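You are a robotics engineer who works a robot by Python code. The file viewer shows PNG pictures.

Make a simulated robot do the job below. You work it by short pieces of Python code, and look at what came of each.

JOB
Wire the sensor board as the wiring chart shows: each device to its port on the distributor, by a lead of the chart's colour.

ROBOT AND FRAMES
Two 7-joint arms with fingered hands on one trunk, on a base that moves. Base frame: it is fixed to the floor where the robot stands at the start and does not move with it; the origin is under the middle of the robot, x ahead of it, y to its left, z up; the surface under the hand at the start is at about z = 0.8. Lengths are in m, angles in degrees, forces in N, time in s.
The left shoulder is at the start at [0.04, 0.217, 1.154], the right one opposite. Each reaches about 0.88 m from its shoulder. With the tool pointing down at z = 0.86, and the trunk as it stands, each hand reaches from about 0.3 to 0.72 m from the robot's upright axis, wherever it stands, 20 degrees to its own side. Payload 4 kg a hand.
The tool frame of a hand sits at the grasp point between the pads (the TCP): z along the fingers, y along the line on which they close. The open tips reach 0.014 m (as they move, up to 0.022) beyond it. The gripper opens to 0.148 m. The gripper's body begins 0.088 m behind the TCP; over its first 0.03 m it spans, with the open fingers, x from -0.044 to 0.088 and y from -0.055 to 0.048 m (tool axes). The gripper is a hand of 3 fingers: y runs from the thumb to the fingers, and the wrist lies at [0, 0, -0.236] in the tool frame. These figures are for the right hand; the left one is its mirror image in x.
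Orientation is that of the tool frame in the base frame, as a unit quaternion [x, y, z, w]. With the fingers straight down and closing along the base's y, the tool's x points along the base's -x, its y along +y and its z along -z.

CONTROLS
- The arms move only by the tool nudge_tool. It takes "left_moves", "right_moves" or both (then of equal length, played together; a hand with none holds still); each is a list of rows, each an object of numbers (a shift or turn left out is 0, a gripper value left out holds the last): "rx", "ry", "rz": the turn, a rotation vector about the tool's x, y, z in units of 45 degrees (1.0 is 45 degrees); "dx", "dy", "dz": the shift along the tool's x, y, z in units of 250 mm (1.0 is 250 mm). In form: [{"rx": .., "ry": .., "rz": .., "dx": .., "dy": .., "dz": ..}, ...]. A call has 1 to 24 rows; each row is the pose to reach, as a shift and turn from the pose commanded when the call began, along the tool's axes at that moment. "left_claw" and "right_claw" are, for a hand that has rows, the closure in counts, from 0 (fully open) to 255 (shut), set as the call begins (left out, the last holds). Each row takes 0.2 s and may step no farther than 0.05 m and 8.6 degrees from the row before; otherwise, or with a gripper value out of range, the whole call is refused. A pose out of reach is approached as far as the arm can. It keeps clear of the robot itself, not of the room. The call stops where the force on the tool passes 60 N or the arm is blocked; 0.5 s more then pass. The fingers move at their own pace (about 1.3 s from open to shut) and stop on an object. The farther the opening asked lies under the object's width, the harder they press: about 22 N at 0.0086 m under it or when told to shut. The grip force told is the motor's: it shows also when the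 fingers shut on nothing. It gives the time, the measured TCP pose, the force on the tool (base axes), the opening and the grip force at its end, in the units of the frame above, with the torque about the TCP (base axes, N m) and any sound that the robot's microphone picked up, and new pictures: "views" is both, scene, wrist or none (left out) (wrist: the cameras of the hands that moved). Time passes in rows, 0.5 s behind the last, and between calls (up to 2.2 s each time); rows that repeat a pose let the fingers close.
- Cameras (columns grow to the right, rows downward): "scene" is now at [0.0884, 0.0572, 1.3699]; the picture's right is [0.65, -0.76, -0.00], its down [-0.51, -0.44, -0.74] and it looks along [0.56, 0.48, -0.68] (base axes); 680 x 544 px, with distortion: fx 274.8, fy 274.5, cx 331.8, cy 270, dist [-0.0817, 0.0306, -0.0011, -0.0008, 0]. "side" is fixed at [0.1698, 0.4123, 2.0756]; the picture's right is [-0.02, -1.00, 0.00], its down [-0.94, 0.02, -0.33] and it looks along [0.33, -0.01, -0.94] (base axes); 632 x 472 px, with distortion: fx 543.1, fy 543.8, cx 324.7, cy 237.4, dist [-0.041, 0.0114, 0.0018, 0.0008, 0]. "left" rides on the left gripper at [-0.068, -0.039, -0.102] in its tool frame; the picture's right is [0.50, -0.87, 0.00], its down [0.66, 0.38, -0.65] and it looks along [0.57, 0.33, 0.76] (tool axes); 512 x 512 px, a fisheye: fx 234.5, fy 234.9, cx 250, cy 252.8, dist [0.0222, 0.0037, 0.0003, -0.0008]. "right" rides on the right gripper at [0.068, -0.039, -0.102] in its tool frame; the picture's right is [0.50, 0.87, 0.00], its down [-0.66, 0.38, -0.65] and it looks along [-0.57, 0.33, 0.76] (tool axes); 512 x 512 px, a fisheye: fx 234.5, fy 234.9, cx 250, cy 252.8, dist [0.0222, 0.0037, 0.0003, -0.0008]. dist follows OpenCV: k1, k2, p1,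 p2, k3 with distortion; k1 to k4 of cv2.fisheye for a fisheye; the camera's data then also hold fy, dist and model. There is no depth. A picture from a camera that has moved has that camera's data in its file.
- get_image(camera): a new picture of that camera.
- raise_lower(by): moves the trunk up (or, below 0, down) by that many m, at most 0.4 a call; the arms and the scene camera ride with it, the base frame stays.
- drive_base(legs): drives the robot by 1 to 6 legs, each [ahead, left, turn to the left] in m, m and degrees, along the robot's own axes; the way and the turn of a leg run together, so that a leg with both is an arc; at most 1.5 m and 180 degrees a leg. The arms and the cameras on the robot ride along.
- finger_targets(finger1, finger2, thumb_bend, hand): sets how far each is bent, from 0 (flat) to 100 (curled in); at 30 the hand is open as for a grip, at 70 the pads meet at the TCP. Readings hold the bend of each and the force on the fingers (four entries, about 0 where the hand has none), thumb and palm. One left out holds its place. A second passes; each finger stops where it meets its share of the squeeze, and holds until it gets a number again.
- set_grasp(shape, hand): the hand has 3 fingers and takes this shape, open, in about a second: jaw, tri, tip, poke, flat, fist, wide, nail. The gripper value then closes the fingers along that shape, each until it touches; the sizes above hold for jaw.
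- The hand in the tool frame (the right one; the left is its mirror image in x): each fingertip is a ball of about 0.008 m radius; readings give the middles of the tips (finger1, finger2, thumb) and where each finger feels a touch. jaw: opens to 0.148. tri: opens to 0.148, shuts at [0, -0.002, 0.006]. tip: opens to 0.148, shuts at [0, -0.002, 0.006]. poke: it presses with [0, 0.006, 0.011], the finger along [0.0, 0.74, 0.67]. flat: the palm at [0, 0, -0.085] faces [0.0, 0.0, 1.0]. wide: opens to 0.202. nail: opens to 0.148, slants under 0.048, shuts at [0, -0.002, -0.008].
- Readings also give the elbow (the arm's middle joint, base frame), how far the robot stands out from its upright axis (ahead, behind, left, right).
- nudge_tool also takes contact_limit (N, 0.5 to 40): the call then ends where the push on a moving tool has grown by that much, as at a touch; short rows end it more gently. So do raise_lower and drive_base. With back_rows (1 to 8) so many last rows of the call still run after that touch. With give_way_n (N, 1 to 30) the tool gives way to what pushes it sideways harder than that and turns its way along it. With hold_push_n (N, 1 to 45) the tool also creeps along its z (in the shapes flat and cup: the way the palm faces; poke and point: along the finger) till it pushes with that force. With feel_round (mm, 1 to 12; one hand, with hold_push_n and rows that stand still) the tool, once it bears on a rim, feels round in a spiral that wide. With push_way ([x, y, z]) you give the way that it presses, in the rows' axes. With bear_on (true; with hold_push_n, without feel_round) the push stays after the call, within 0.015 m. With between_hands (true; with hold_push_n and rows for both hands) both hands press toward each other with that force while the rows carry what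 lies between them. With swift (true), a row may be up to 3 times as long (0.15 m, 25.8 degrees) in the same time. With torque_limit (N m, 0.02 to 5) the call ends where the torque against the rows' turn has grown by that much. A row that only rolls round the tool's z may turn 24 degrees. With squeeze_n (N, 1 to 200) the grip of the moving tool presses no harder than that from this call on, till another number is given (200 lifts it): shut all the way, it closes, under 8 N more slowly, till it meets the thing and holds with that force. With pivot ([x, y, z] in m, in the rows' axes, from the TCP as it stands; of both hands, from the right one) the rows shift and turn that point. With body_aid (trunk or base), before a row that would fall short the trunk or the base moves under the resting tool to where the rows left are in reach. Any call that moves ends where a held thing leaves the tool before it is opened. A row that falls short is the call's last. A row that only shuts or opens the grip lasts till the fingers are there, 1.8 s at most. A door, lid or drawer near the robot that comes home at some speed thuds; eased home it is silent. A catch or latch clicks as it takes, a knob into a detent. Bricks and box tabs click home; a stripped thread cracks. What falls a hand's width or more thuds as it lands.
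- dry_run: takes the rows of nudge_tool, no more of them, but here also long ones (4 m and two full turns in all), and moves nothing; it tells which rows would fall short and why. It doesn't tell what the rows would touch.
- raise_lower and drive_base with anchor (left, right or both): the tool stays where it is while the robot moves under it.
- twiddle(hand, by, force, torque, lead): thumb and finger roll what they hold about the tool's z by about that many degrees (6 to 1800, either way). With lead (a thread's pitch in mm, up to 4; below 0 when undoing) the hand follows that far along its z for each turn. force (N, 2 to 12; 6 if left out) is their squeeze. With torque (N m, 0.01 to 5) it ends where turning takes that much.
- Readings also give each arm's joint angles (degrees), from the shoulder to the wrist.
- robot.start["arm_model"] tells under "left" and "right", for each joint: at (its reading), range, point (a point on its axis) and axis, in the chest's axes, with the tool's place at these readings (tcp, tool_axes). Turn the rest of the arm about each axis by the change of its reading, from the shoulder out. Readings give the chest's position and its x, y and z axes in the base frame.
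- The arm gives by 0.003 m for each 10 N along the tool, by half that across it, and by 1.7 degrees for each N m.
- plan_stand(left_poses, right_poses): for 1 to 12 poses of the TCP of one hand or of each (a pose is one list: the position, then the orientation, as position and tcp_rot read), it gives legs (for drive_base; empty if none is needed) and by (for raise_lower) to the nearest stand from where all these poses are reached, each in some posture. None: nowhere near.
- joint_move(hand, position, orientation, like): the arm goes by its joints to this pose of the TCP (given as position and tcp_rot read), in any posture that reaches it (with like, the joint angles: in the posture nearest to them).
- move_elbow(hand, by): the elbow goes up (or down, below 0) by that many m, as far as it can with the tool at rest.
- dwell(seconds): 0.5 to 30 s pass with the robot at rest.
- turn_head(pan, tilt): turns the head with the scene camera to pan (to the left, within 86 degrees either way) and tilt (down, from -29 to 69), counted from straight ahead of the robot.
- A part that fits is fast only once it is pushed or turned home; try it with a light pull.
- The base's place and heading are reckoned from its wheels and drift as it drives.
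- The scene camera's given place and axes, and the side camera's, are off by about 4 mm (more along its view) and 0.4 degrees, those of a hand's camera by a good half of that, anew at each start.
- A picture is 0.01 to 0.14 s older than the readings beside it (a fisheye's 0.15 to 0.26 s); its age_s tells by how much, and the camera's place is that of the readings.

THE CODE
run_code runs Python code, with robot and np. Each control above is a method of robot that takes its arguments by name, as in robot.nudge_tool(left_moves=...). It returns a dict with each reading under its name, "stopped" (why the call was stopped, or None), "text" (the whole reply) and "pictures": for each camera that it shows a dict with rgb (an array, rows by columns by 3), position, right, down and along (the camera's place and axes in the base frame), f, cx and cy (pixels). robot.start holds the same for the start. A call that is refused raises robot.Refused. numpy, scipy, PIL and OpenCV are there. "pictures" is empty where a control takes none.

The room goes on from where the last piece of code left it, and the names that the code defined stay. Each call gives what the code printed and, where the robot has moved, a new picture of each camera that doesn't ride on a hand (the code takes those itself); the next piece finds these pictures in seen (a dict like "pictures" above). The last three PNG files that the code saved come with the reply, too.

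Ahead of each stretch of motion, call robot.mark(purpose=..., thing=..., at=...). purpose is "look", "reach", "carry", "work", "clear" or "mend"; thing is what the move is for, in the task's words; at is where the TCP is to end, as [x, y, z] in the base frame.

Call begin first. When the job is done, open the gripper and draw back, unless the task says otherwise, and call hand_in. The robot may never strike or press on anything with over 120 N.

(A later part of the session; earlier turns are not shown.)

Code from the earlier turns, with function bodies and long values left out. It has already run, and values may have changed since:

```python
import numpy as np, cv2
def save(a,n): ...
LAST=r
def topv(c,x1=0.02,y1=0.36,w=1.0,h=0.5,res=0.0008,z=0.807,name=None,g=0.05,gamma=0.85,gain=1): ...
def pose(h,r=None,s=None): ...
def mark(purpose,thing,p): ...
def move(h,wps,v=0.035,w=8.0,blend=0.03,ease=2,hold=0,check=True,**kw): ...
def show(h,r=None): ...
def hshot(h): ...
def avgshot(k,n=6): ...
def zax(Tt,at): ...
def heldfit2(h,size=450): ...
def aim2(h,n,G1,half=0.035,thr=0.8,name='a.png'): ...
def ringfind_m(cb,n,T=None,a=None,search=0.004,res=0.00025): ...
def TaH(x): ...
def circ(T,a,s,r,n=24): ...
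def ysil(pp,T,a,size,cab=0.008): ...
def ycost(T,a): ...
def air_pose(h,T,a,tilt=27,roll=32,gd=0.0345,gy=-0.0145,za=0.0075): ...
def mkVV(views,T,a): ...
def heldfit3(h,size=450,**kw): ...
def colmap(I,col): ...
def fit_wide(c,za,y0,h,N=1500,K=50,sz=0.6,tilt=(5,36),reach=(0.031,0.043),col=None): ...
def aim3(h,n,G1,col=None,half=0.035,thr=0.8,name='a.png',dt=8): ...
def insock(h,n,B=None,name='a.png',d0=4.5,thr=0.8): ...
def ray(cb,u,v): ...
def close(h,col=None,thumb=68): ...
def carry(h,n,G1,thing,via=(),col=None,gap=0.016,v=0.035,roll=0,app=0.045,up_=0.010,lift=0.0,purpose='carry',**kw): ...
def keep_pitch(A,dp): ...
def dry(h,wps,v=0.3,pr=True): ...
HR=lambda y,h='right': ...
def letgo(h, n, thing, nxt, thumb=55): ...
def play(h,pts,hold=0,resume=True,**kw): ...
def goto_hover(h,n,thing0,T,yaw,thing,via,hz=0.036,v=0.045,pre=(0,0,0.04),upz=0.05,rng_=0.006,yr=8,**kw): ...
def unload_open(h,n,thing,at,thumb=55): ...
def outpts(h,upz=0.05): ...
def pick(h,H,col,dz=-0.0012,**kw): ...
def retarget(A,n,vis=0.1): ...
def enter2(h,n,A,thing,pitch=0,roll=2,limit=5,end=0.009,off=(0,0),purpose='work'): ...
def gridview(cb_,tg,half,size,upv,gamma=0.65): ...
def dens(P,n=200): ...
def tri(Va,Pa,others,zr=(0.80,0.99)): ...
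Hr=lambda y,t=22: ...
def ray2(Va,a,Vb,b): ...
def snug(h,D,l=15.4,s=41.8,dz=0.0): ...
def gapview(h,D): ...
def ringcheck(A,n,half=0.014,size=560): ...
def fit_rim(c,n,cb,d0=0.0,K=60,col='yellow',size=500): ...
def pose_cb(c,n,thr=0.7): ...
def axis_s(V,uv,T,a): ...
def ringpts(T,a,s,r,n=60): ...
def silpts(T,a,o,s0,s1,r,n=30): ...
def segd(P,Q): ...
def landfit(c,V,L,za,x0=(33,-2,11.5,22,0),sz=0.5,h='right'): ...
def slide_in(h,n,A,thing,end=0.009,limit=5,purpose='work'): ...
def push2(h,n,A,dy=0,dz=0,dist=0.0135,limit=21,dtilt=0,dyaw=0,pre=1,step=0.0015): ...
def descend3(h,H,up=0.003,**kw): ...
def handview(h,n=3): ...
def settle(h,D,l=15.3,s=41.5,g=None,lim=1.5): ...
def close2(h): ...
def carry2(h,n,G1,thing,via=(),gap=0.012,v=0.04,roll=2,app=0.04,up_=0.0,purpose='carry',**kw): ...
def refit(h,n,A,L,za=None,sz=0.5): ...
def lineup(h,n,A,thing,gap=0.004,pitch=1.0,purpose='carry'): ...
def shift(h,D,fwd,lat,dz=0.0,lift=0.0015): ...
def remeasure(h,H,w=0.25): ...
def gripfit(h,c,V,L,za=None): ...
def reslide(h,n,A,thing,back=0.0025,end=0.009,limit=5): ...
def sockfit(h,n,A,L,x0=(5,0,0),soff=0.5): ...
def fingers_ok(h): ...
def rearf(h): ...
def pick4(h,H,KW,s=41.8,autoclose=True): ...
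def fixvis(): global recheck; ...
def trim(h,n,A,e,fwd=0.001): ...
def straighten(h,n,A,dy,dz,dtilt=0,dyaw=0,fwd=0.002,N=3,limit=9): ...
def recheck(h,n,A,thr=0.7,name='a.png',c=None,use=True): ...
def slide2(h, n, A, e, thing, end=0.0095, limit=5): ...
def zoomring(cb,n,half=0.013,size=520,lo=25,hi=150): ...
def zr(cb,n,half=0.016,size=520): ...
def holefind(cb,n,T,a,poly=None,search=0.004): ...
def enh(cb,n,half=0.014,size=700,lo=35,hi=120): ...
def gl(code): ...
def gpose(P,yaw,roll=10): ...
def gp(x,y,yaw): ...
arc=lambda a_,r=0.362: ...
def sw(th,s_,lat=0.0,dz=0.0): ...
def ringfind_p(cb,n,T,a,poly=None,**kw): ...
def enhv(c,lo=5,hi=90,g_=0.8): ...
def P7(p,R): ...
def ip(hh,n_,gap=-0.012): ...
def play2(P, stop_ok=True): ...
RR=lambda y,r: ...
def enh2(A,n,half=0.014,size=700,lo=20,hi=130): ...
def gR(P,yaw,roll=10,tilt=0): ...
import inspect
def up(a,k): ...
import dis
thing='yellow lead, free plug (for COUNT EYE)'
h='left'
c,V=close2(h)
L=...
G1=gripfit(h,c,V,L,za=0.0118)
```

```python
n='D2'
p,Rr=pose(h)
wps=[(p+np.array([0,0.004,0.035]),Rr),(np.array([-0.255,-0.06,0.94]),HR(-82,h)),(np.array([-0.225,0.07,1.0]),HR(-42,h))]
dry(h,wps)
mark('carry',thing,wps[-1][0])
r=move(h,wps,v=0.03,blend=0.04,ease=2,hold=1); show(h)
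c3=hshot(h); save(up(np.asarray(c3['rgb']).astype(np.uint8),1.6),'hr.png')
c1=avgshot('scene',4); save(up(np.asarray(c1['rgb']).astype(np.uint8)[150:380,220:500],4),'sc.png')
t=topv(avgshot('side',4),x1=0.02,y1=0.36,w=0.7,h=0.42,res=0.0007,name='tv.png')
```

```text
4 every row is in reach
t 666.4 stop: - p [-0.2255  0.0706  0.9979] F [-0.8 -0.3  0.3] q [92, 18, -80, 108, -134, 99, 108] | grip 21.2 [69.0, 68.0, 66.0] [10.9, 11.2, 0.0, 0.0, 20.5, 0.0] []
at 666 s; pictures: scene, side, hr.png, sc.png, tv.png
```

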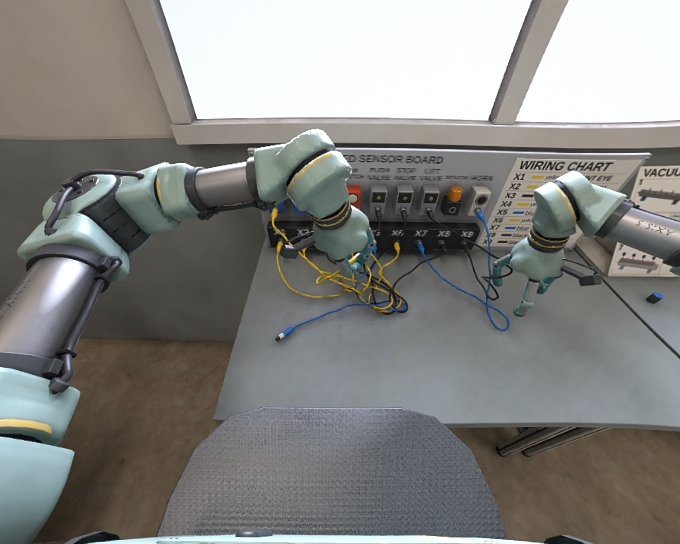

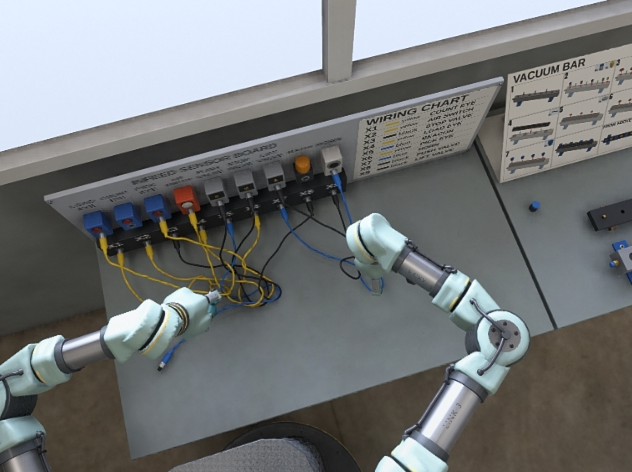

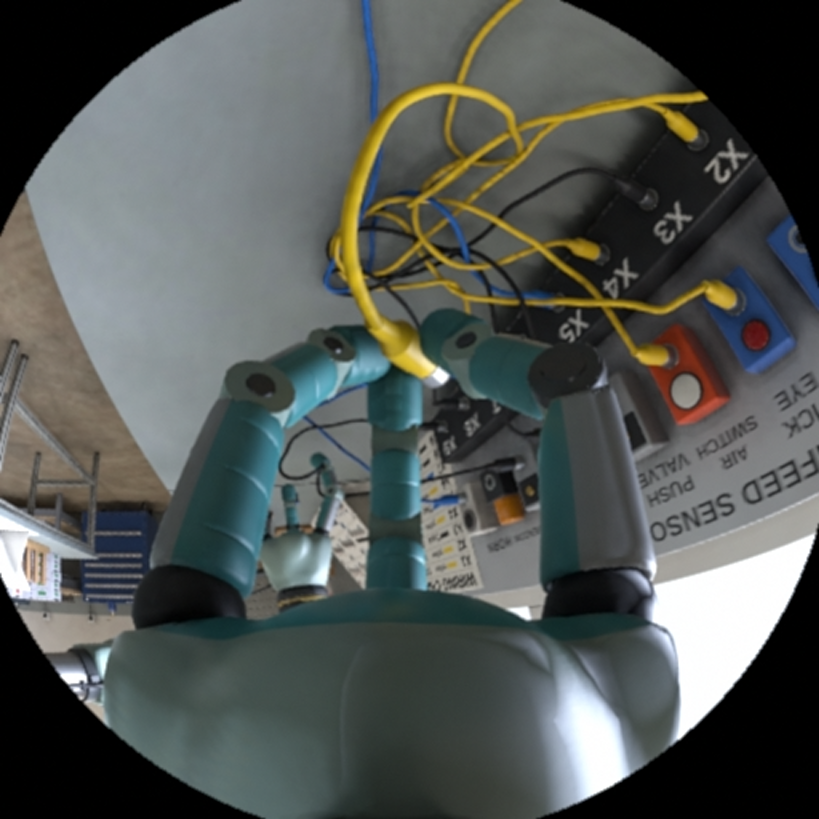

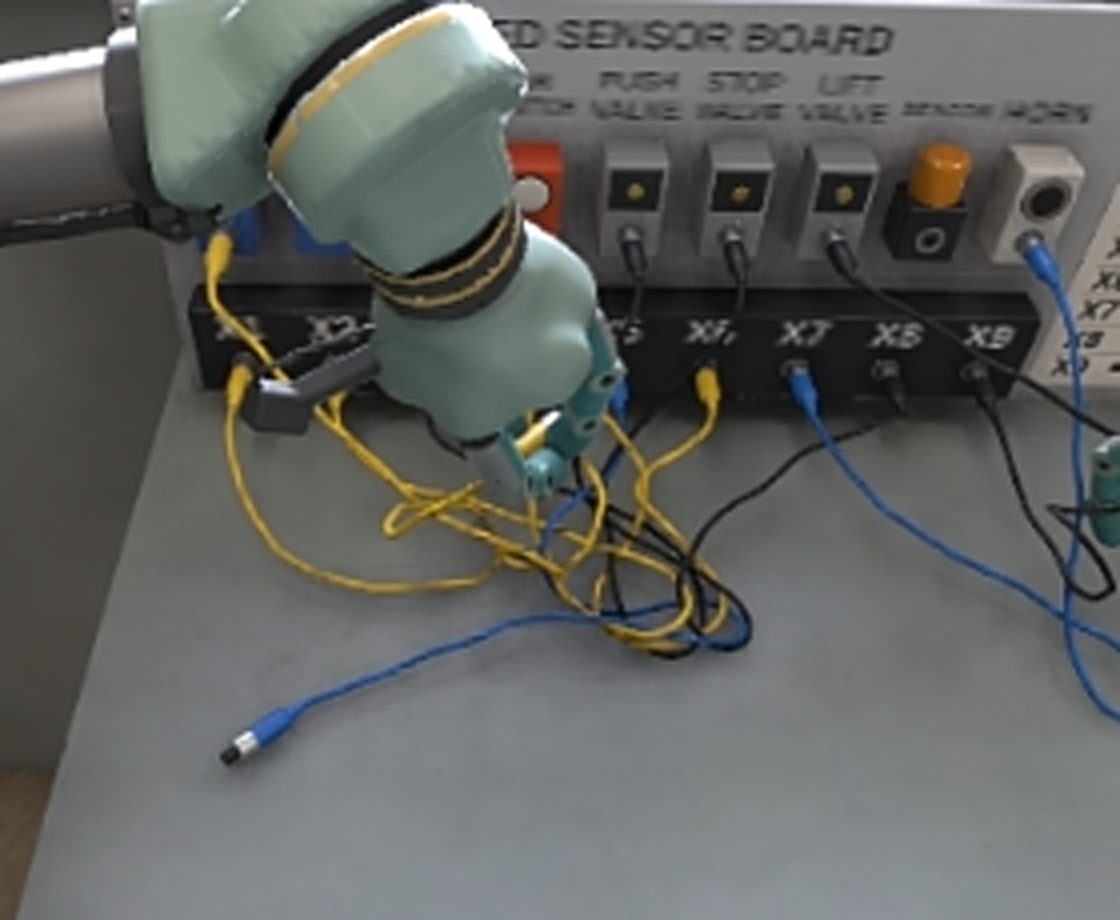

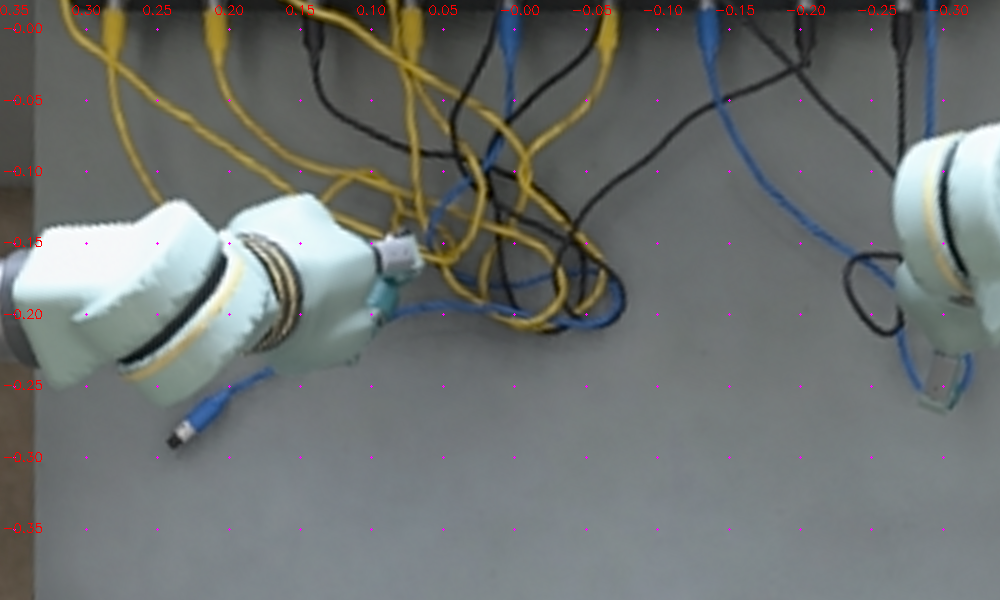

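```python
A=carry2(h,n,G1,thing,via=[(np.array([-0.165,0.165,1.005]),-14)],blend=0.04,up_=0,v=0.03)
```

```text
t 669.1 stop: - p [-0.0513  0.1926  0.9816] F [-0.1 -0.2 -0.6] q [92, 17, -85, 76, -144, 101, 116] | grip 21.4 [69.0, 68.0, 66.0] [11.2, 11.1, 0.1, 0.1, 20.7, 0.0] []
[[-0.0069, 0.0068, 0.0075], [0.0072, 0.0048, 0.0063], [0.0, -0.0184, 0.0073]] tz 0.0089 (was 0.0096)
[] rms 0.00 tcp [-0.0516  0.193   0.9813] | ring (array([0. , 1.1, 1.8]), 0.86, 0.23)
tip-socket [-13.2  -1.   -1.9] yaw 0.2 pitch -0.2 read [-0.0513  0.1926  0.9816] [[-0.0069, 0.0014, 0.0073], [0.0073, 0.0016, 0.0118], [0.0001, -0.0129, 0.0075]]
at 669 s; pictures: scene, side, a.png
```

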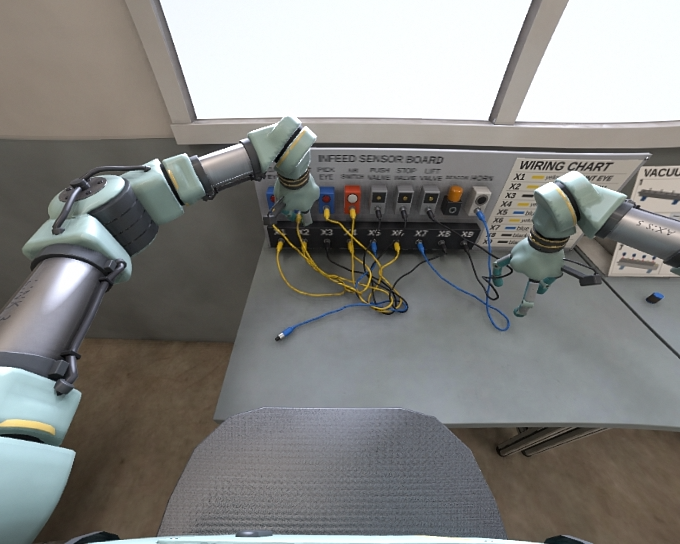

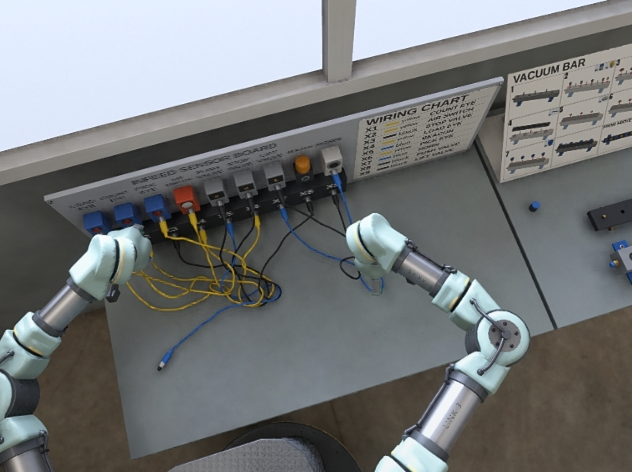

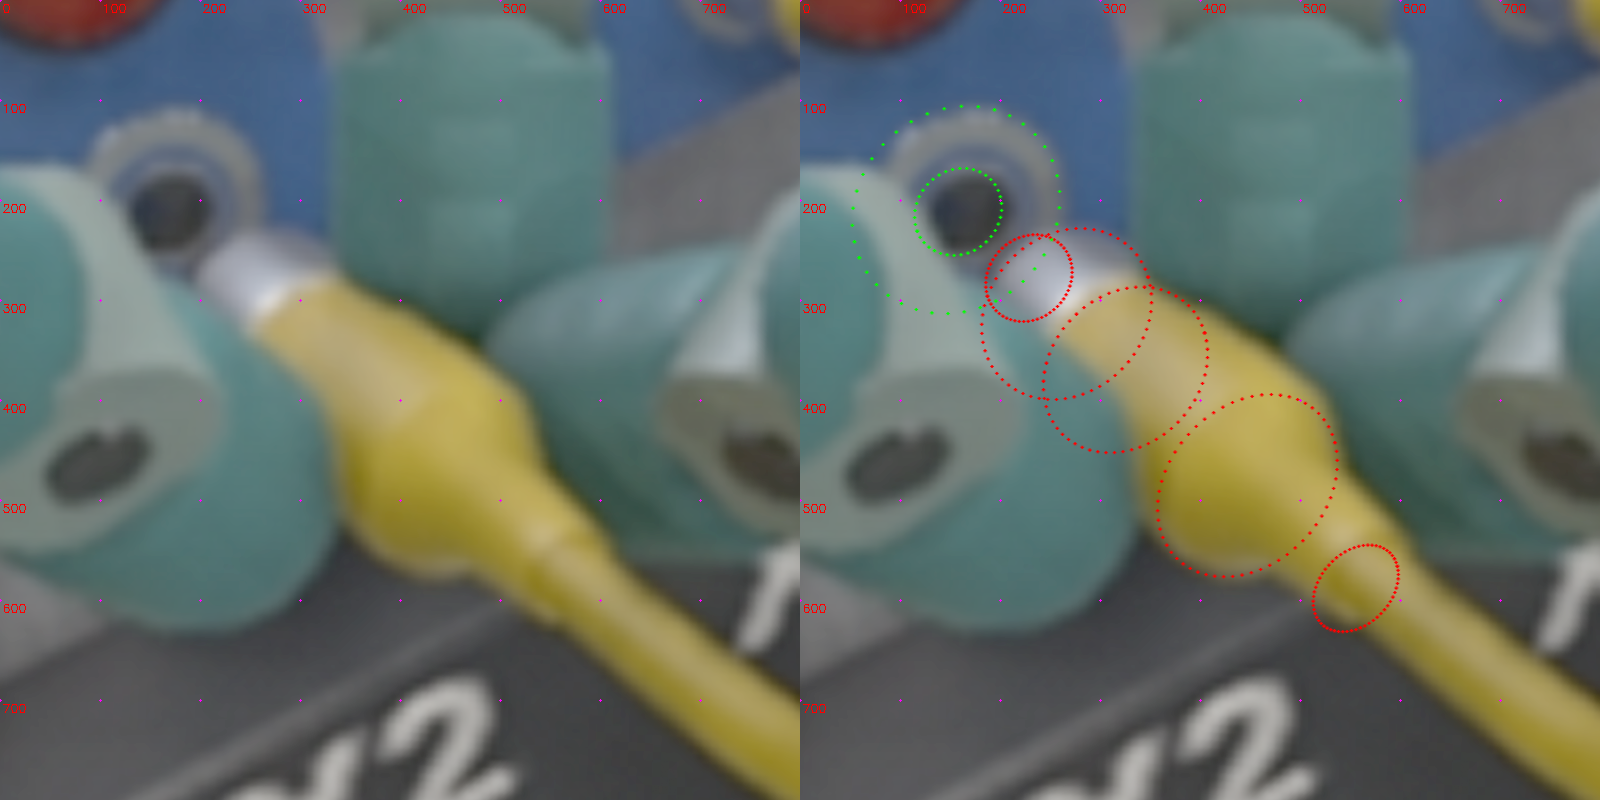

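```python
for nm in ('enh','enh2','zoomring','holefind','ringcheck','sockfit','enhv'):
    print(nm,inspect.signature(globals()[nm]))
print([k for k in A.keys()])
L=dict(boot=[(532,598),(532,570),(551,547),(578,540),(602,553)],bound=[(340,280),(312,279),(283,292),(266,313),(258,335)],nut=[(300,234),(268,228),(233,239),(207,263),(199,286)],nose=[],sh=[(460,574),(425,577),(390,562),(358,530)])
try:
    A1=refit(h,n,A,L,za=0.0117,sz=0.4)
except Exception as e:
    print(e); L.pop('nose'); A1=refit(h,n,A,L,za=0.0117,sz=0.4)
```

```text
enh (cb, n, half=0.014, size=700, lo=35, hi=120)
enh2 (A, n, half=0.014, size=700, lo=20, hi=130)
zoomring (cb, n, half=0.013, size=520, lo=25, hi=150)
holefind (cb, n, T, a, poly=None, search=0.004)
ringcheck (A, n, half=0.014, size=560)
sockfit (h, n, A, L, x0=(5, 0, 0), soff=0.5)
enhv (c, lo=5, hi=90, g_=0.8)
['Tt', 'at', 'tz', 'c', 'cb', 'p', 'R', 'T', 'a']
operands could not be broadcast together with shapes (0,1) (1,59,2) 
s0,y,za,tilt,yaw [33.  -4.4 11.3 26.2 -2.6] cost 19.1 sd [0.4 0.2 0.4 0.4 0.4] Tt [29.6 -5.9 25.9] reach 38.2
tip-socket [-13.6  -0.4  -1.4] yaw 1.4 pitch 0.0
at 669 s; pictures: b.png
```

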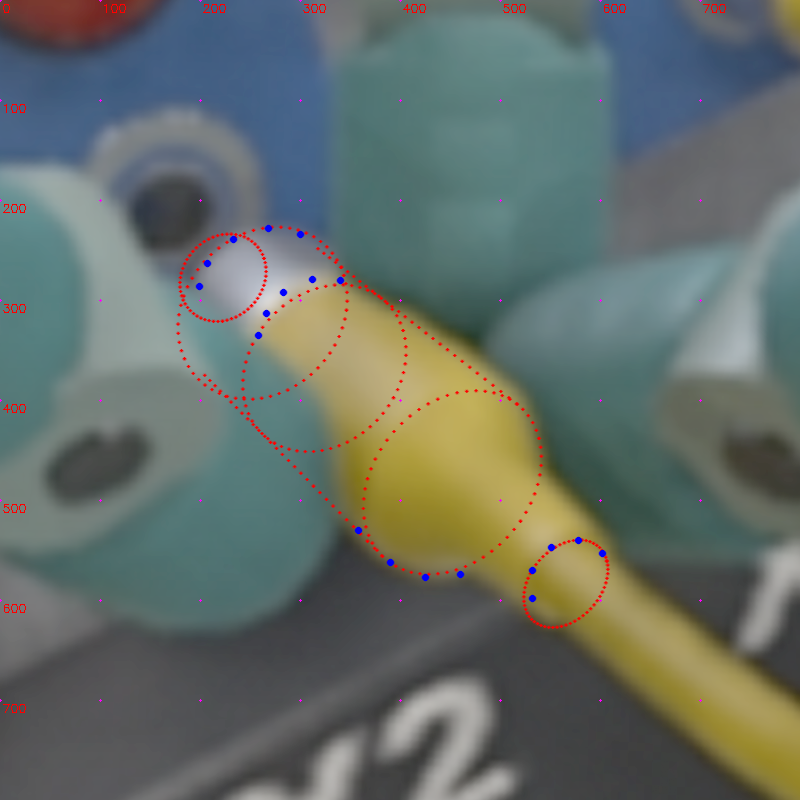

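```python
A2=lineup(h,n,A1,thing,gap=0.0045,pitch=1.5)
```

```text
move [8.7 1.3 0.4] turn 2.0 tilt 27.6
t 670.1 stop: - p [-0.0421  0.1955  0.9821] F [-0.3 -0.2 -0.3] q [92, 18, -84, 76, -144, 98, 115] | grip 21.2 [69.0, 68.0, 66.0] [11.1, 11.1, 0.0, 0.0, 20.7, 0.1] []
[] rms 0.00 tcp [-0.0424  0.1952  0.9812] | ring (array([0. , 0.3, 0.1]), 0.85, 0.17)
tip-socket [-3.9  1.8  1.1] yaw 0.2 pitch 1.6 read [-0.0421  0.1955  0.9821] [[-0.0064, 0.0016, 0.0067], [0.0069, 0.0011, 0.0113], [0.0001, -0.013, 0.0088]]
at 670 s; pictures: scene, side, a.png
```

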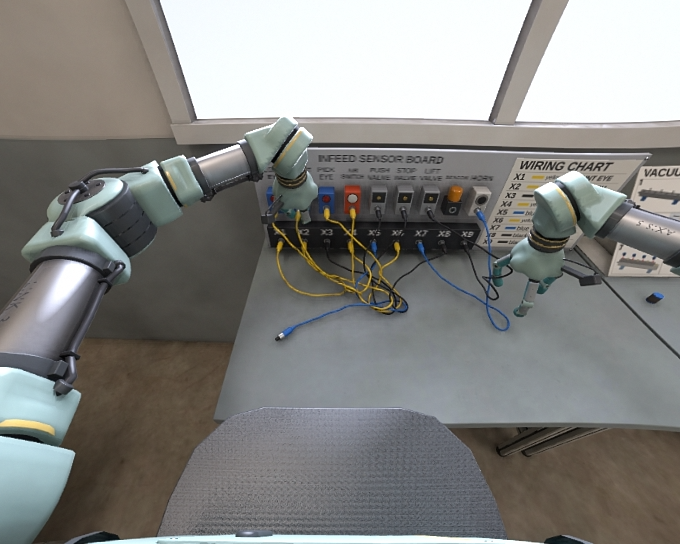

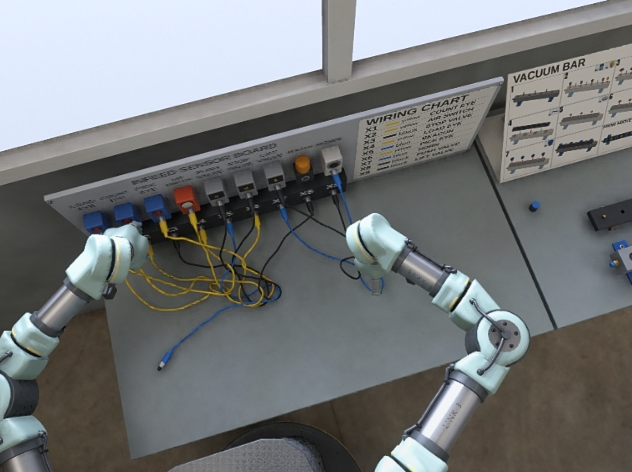

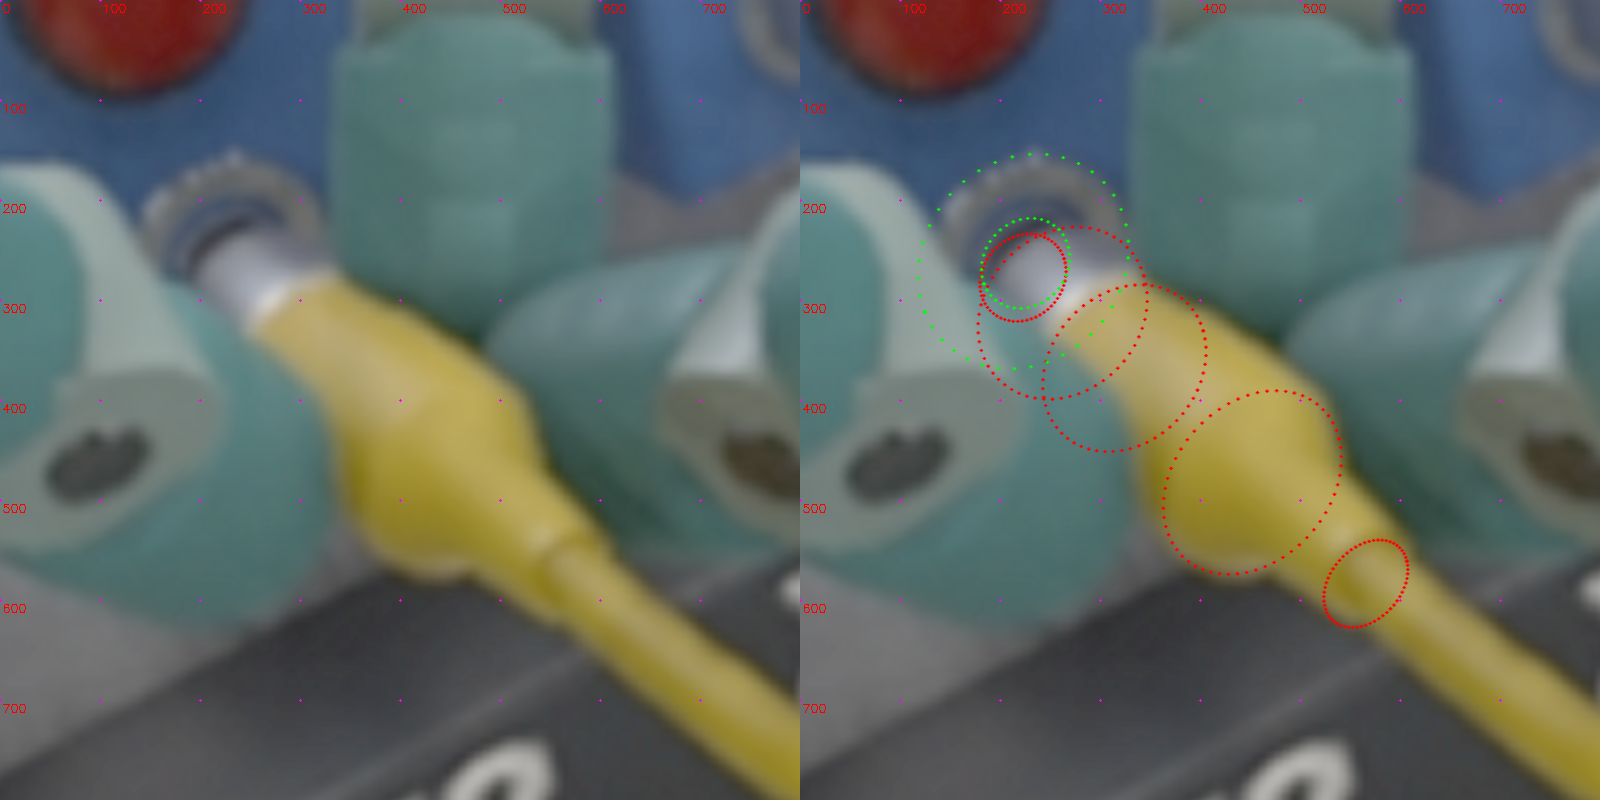

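```python
ia=ringcheck(A,n); ib=ringcheck(A2,n)
print(type(ia))
try:
    save(np.hstack([ia,ib]),'rc.png')
except Exception as e: print(e)
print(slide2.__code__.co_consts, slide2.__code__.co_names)
```

```text
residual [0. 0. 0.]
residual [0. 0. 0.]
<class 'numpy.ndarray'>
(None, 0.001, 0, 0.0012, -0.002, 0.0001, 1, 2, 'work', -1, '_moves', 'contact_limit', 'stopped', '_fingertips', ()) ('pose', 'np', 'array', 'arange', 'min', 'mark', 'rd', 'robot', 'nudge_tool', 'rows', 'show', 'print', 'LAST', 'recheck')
at 670 s; pictures: none, as the robot has not moved
```

```python
print(ia.shape,ib.shape)
save(np.hstack([ia,ib]) if ia.shape[1]<700 else np.vstack([ia,ib]),'rc2.png')
```

```text
(560, 1120, 3) (560, 1120, 3)
at 670 s; pictures: rc2.png
```

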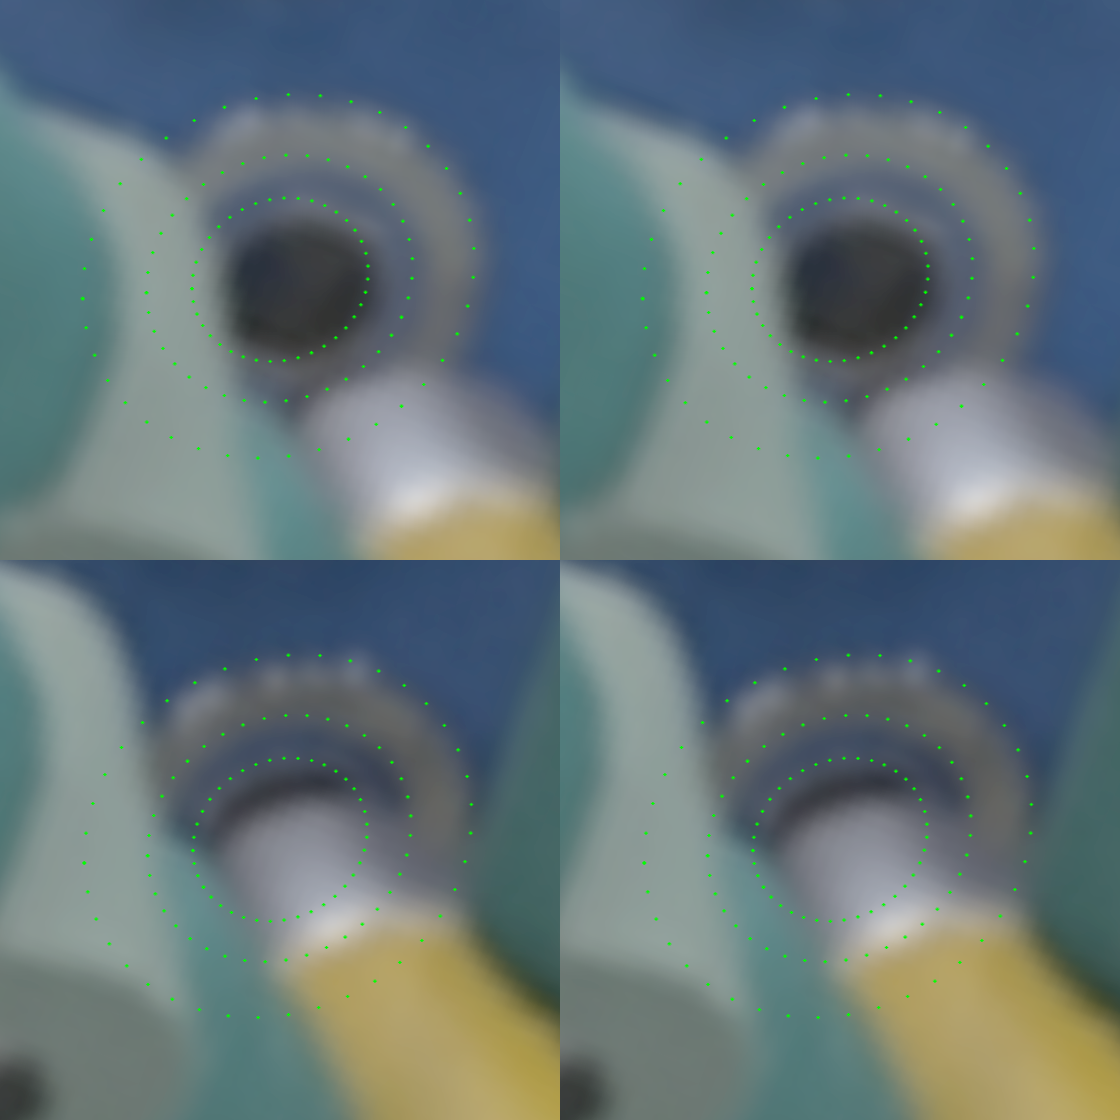

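```python
A3=slide2(h,n,A2,(-3.9,2.4,1.4),thing)
```

```text
t 672.9 stop: stopped in row 11 (left hand): the force on the tool changed by as much as  p [-0.0323  0.1956  0.9789] F [-0.4  2.7 -0.1] q [92, 16, -84, 73, -144, 98, 114] | grip 15.1 [68.0, 68.0, 68.0] [7.6, 5.8, 0.0, 0.0, 16.1, 0.1] []
stopped in row 11 (left hand): the force on the tool changed by as much as was asked; the commanded pose now lies on the row's line, as far along as the tool got [[-0.0086, 0.009, 0.0071], [0.0082, 0.008, 0.0055], [0.0001, -0.0175, 0.0091]]
[] rms 0.00 tcp [-0.032   0.1947  0.979 ] | ring (array([0. , 1.5, 0.2]), 0.87, 0.15)
tip-socket [ 6.4  0.2 -1.1] yaw 0.4 pitch 1.6 read [-0.0323  0.1956  0.9789] [[-0.0079, 0.003, 0.0057], [0.009, 0.0032, 0.0139], [0.0006, -0.0117, 0.0091]]
at 673 s; pictures: scene, side, a.png
```

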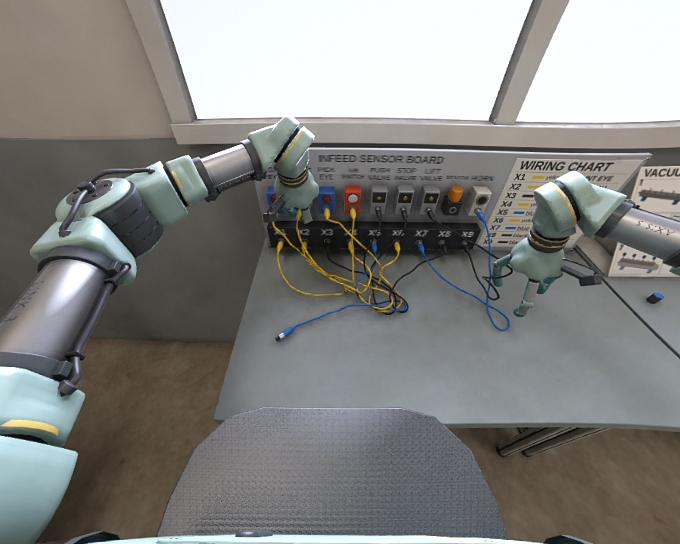

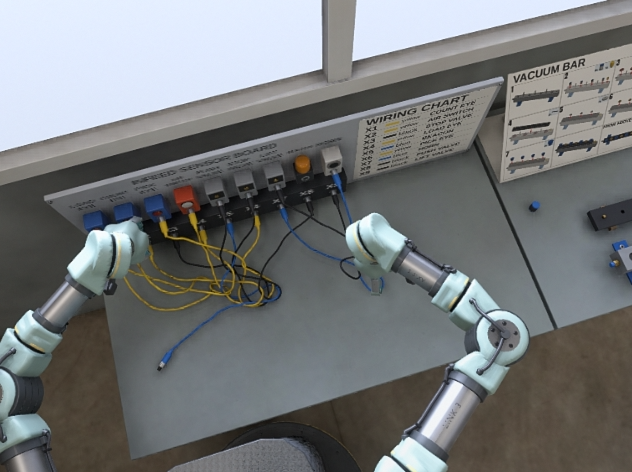

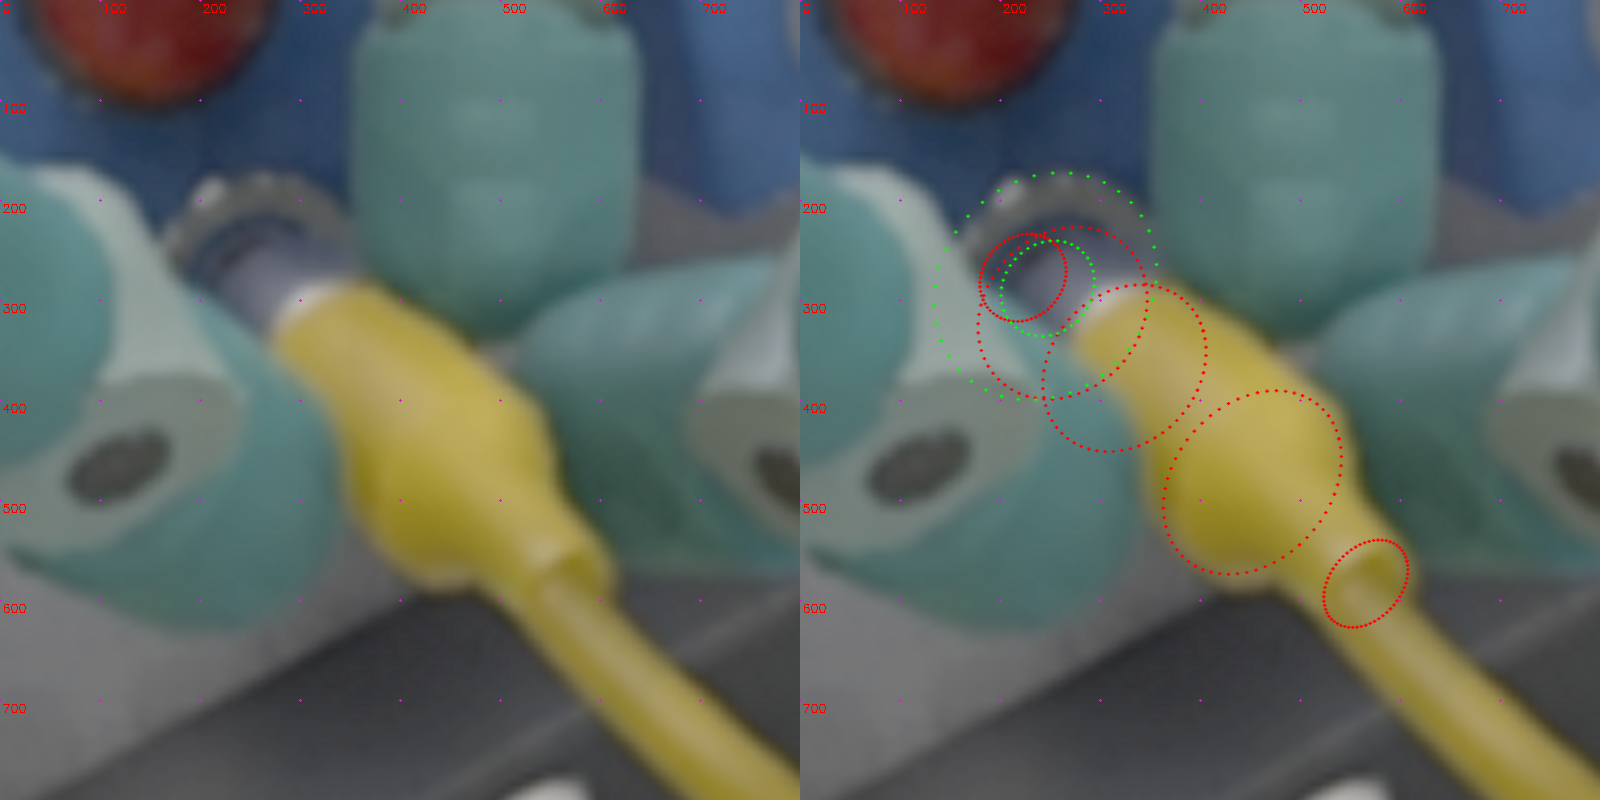

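```python
L=dict(boot=[(538,605),(540,577),(558,555),(583,548),(605,562)],bound=[(365,284),(335,283),(305,295),(284,318),(274,345)],nut=[(295,234),(258,241),(231,263),(223,290)],sh=[(470,586),(440,589),(405,575),(372,540)])
A4=refit(h,n,A3,L,za=0.0117,sz=0.5)
im=enh2(A4,n)
if isinstance(im,np.ndarray): save(im,'e.png')
print(LAST['left_force'],LAST.get('left_mean force'),LAST['left_touch'])
```

```text
s0,y,za,tilt,yaw [31.  -4.  11.  27.3 -0.1] cost 20.9 sd [0.5 0.2 0.5 0.4 0.5] Tt [27.6 -4.  25.2] reach 36.0
tip-socket [ 4.2 -1.6 -1.5] yaw -2.1 pitch 0.5
[-1.1, 2.5, -0.1] None [[-0.0079, 0.003, 0.0057], [0.009, 0.0032, 0.0139], [0.0006, -0.0117, 0.0091]]
at 673 s; pictures: b.png, e.png
```

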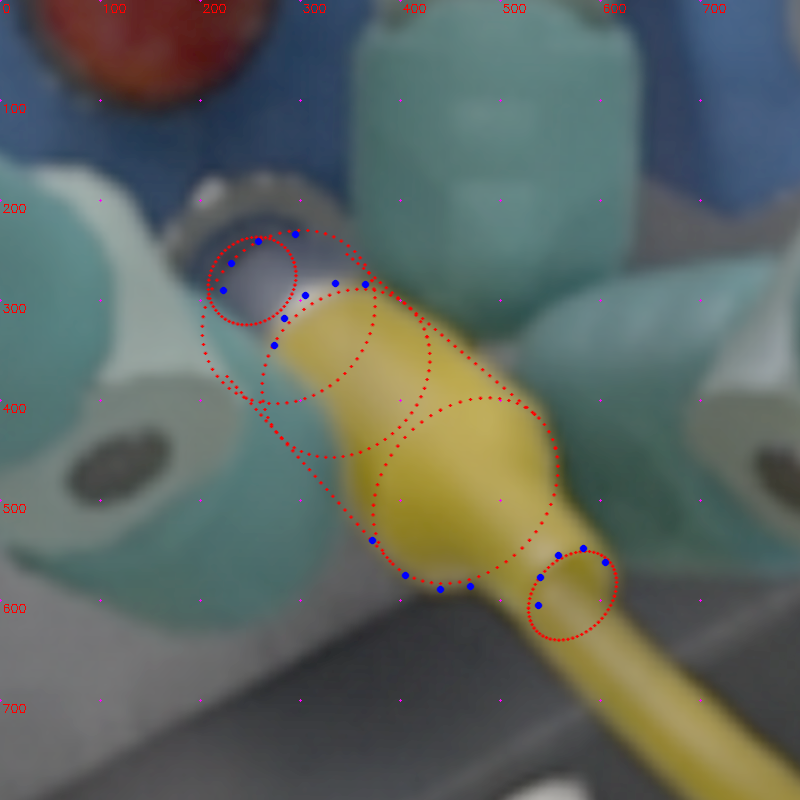

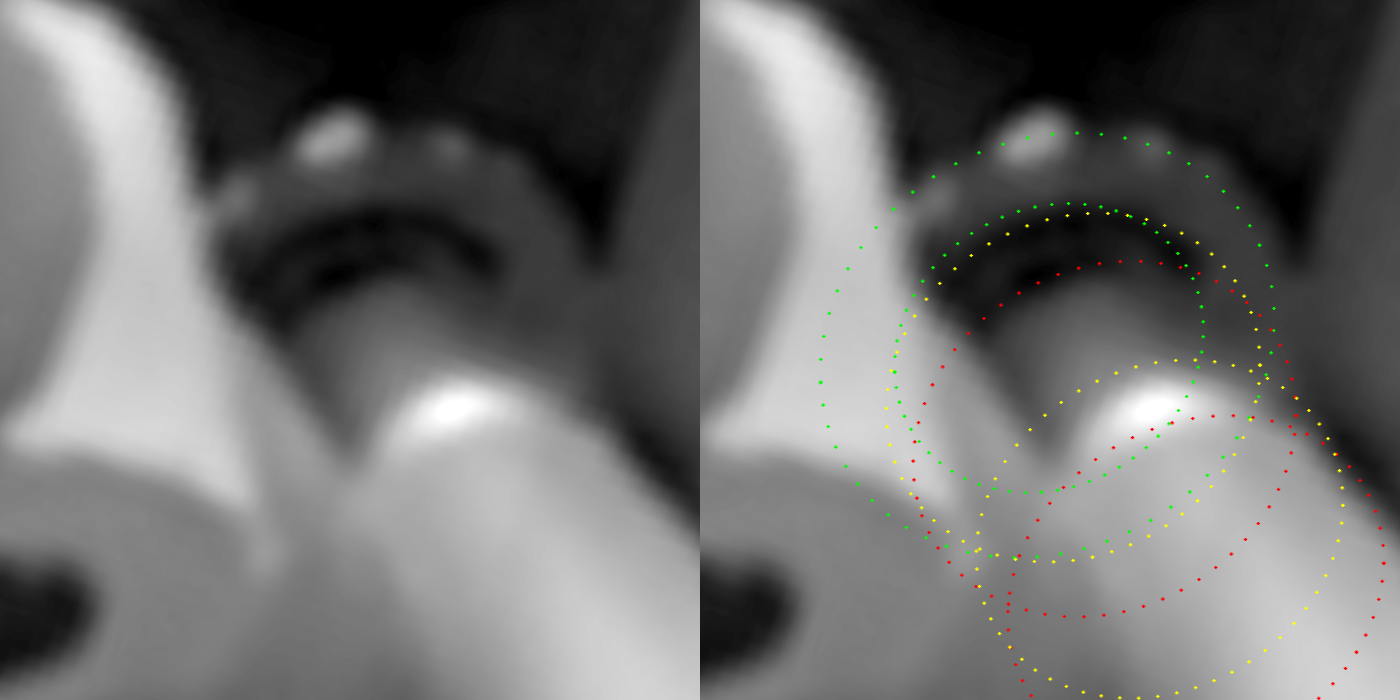

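```python
import io,contextlib
b=io.StringIO()
with contextlib.redirect_stdout(b): dis.dis(push2)
s=[l.split('(')[-1].rstrip(')') if '(' in l else l.split()[-1] for l in b.getvalue().splitlines() if l.strip() and ('(' in l)]
print(' '.join(s))
```

```text
pose + NULL h p0, R0 np array + NULL|self 0, -0.004, 0.009 cg pts enumerate + NULL range + NULL pre k to L3 k 0.0003 k 1 + * to L2 k list + NULL np arange + NULL|self step, dist 0.0001 + step + to L6 i d min + NULL 1 i 1 + max + NULL 2 pre 1 + / f Rz + NULL np radians + NULL|self dyaw f * rotm + NULL np array + NULL|self 0, -1.0, 0 np radians + NULL|self dtilt f * @ R0 @ R pts append + NULL|self p0, R0 cg @ + R cg @ - np array + NULL|self d dy f * dz f * + R to L5 rd + NULL robot nudge_tool  h '_moves' + rows + NULL p0, R0 pts 'contact_limit' limit show + NULL h heard + NULL sn print + NULL LAST 'stopped' LAST h '_fingertips' + recheck + NULL h, n A S sn S 'snap' S k
at 673 s; pictures: none, as the robot has not moved
```

```python
S=push2(h,n,A4,dy=0,dz=0,dyaw=1.5,dtilt=1.0,dist=0.012,limit=17,pre=1)
print(S['snap'])
```

```text
t 675.1 stop: - p [-0.027   0.1924  0.9797] F [-11.8   1.2   0.1] q [91, 15, -84, 70, -144, 97, 114] | grip 21.6 [67.0, 70.0, 66.0] [11.4, 10.6, 0.0, 0.1, 21.2, 0.0] []
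None [[-0.0094, 0.0058, 0.0088], [0.005, 0.0063, 0.0066], [0.0001, -0.0183, 0.0069]]
[] rms 0.00 tcp [-0.0266  0.1918  0.9804] | ring (array([ 0. ,  2.5, -1. ]), 8.54, 0.02)
  ring not used
tip-socket [ 9.7 -2.2  0.5] yaw -1.0 pitch 1.0 read [-0.027   0.1924  0.9797] [[-0.0098, 0.0013, 0.0067], [0.005, 0.0008, 0.0124], [-0.0008, -0.0143, 0.0078]]
[]
at 675 s; pictures: scene, side, a.png
```

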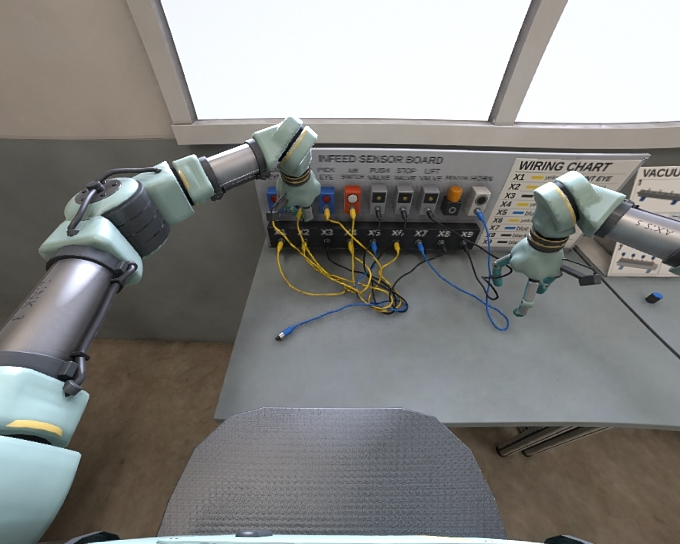

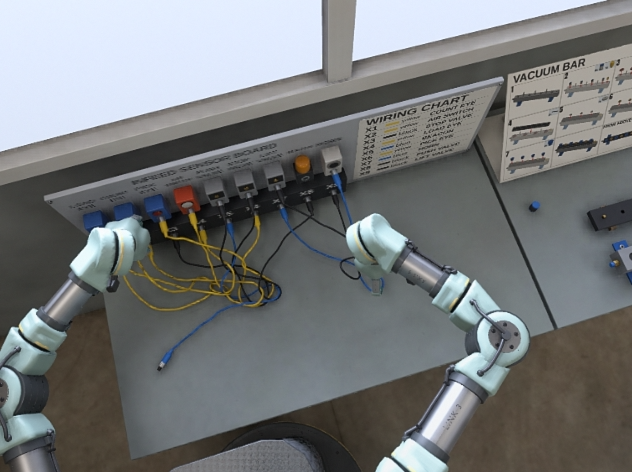

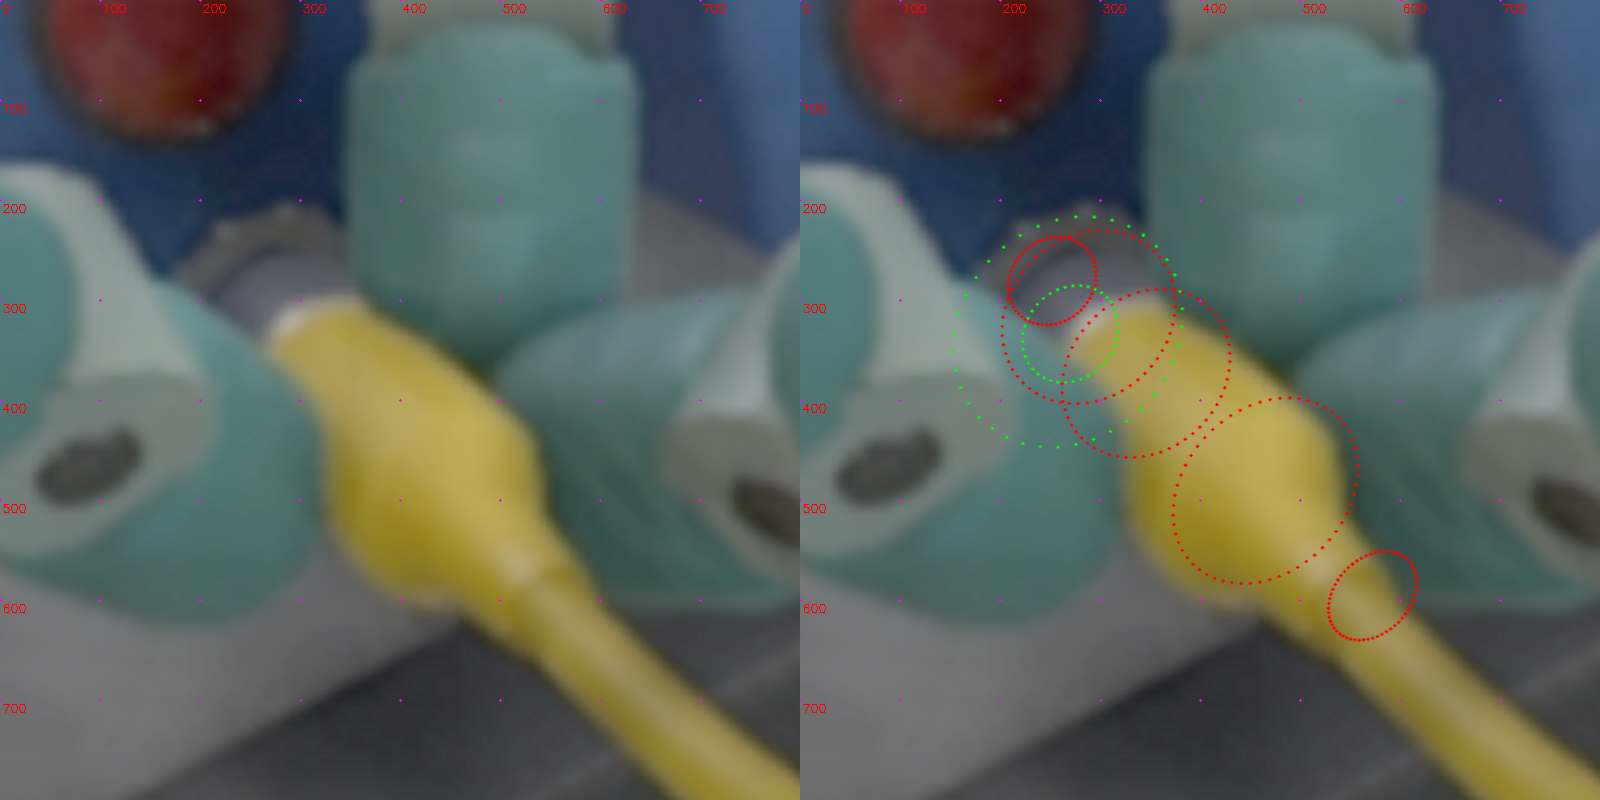

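```python
S2=push2(h,n,S,dy=0.0012,dz=0,dyaw=0,dtilt=0.5,dist=0.005,limit=8.5,pre=0,step=0.001)
print(S2['snap'])
```

```text
t 676.5 stop: - p [-0.0217  0.1911  0.98  ] F [-12.2  -1.7  -0.2] q [91, 15, -84, 69, -145, 96, 114] | grip 21.6 [67.0, 70.0, 66.0] [11.5, 11.0, 0.0, 0.0, 20.4, 0.0] ['heard: snap']
None [[-0.0094, 0.0058, 0.0088], [0.005, 0.0063, 0.0066], [0.0001, -0.0183, 0.0069]]
[] rms 0.00 tcp [-0.0215  0.1931  0.9802] | ring (array([0. , 3.2, 0. ]), 4.76, 0.02)
  ring not used
tip-socket [14.9 -0.9  0.6] yaw -0.9 pitch 1.6 read [-0.0217  0.1911  0.98  ] [[-0.0088, 0.0001, 0.0071], [0.0048, 0.0014, 0.0133], [-0.0008, -0.0148, 0.0074]]
['heard: snap']
at 676 s; pictures: scene, side, a.png
```

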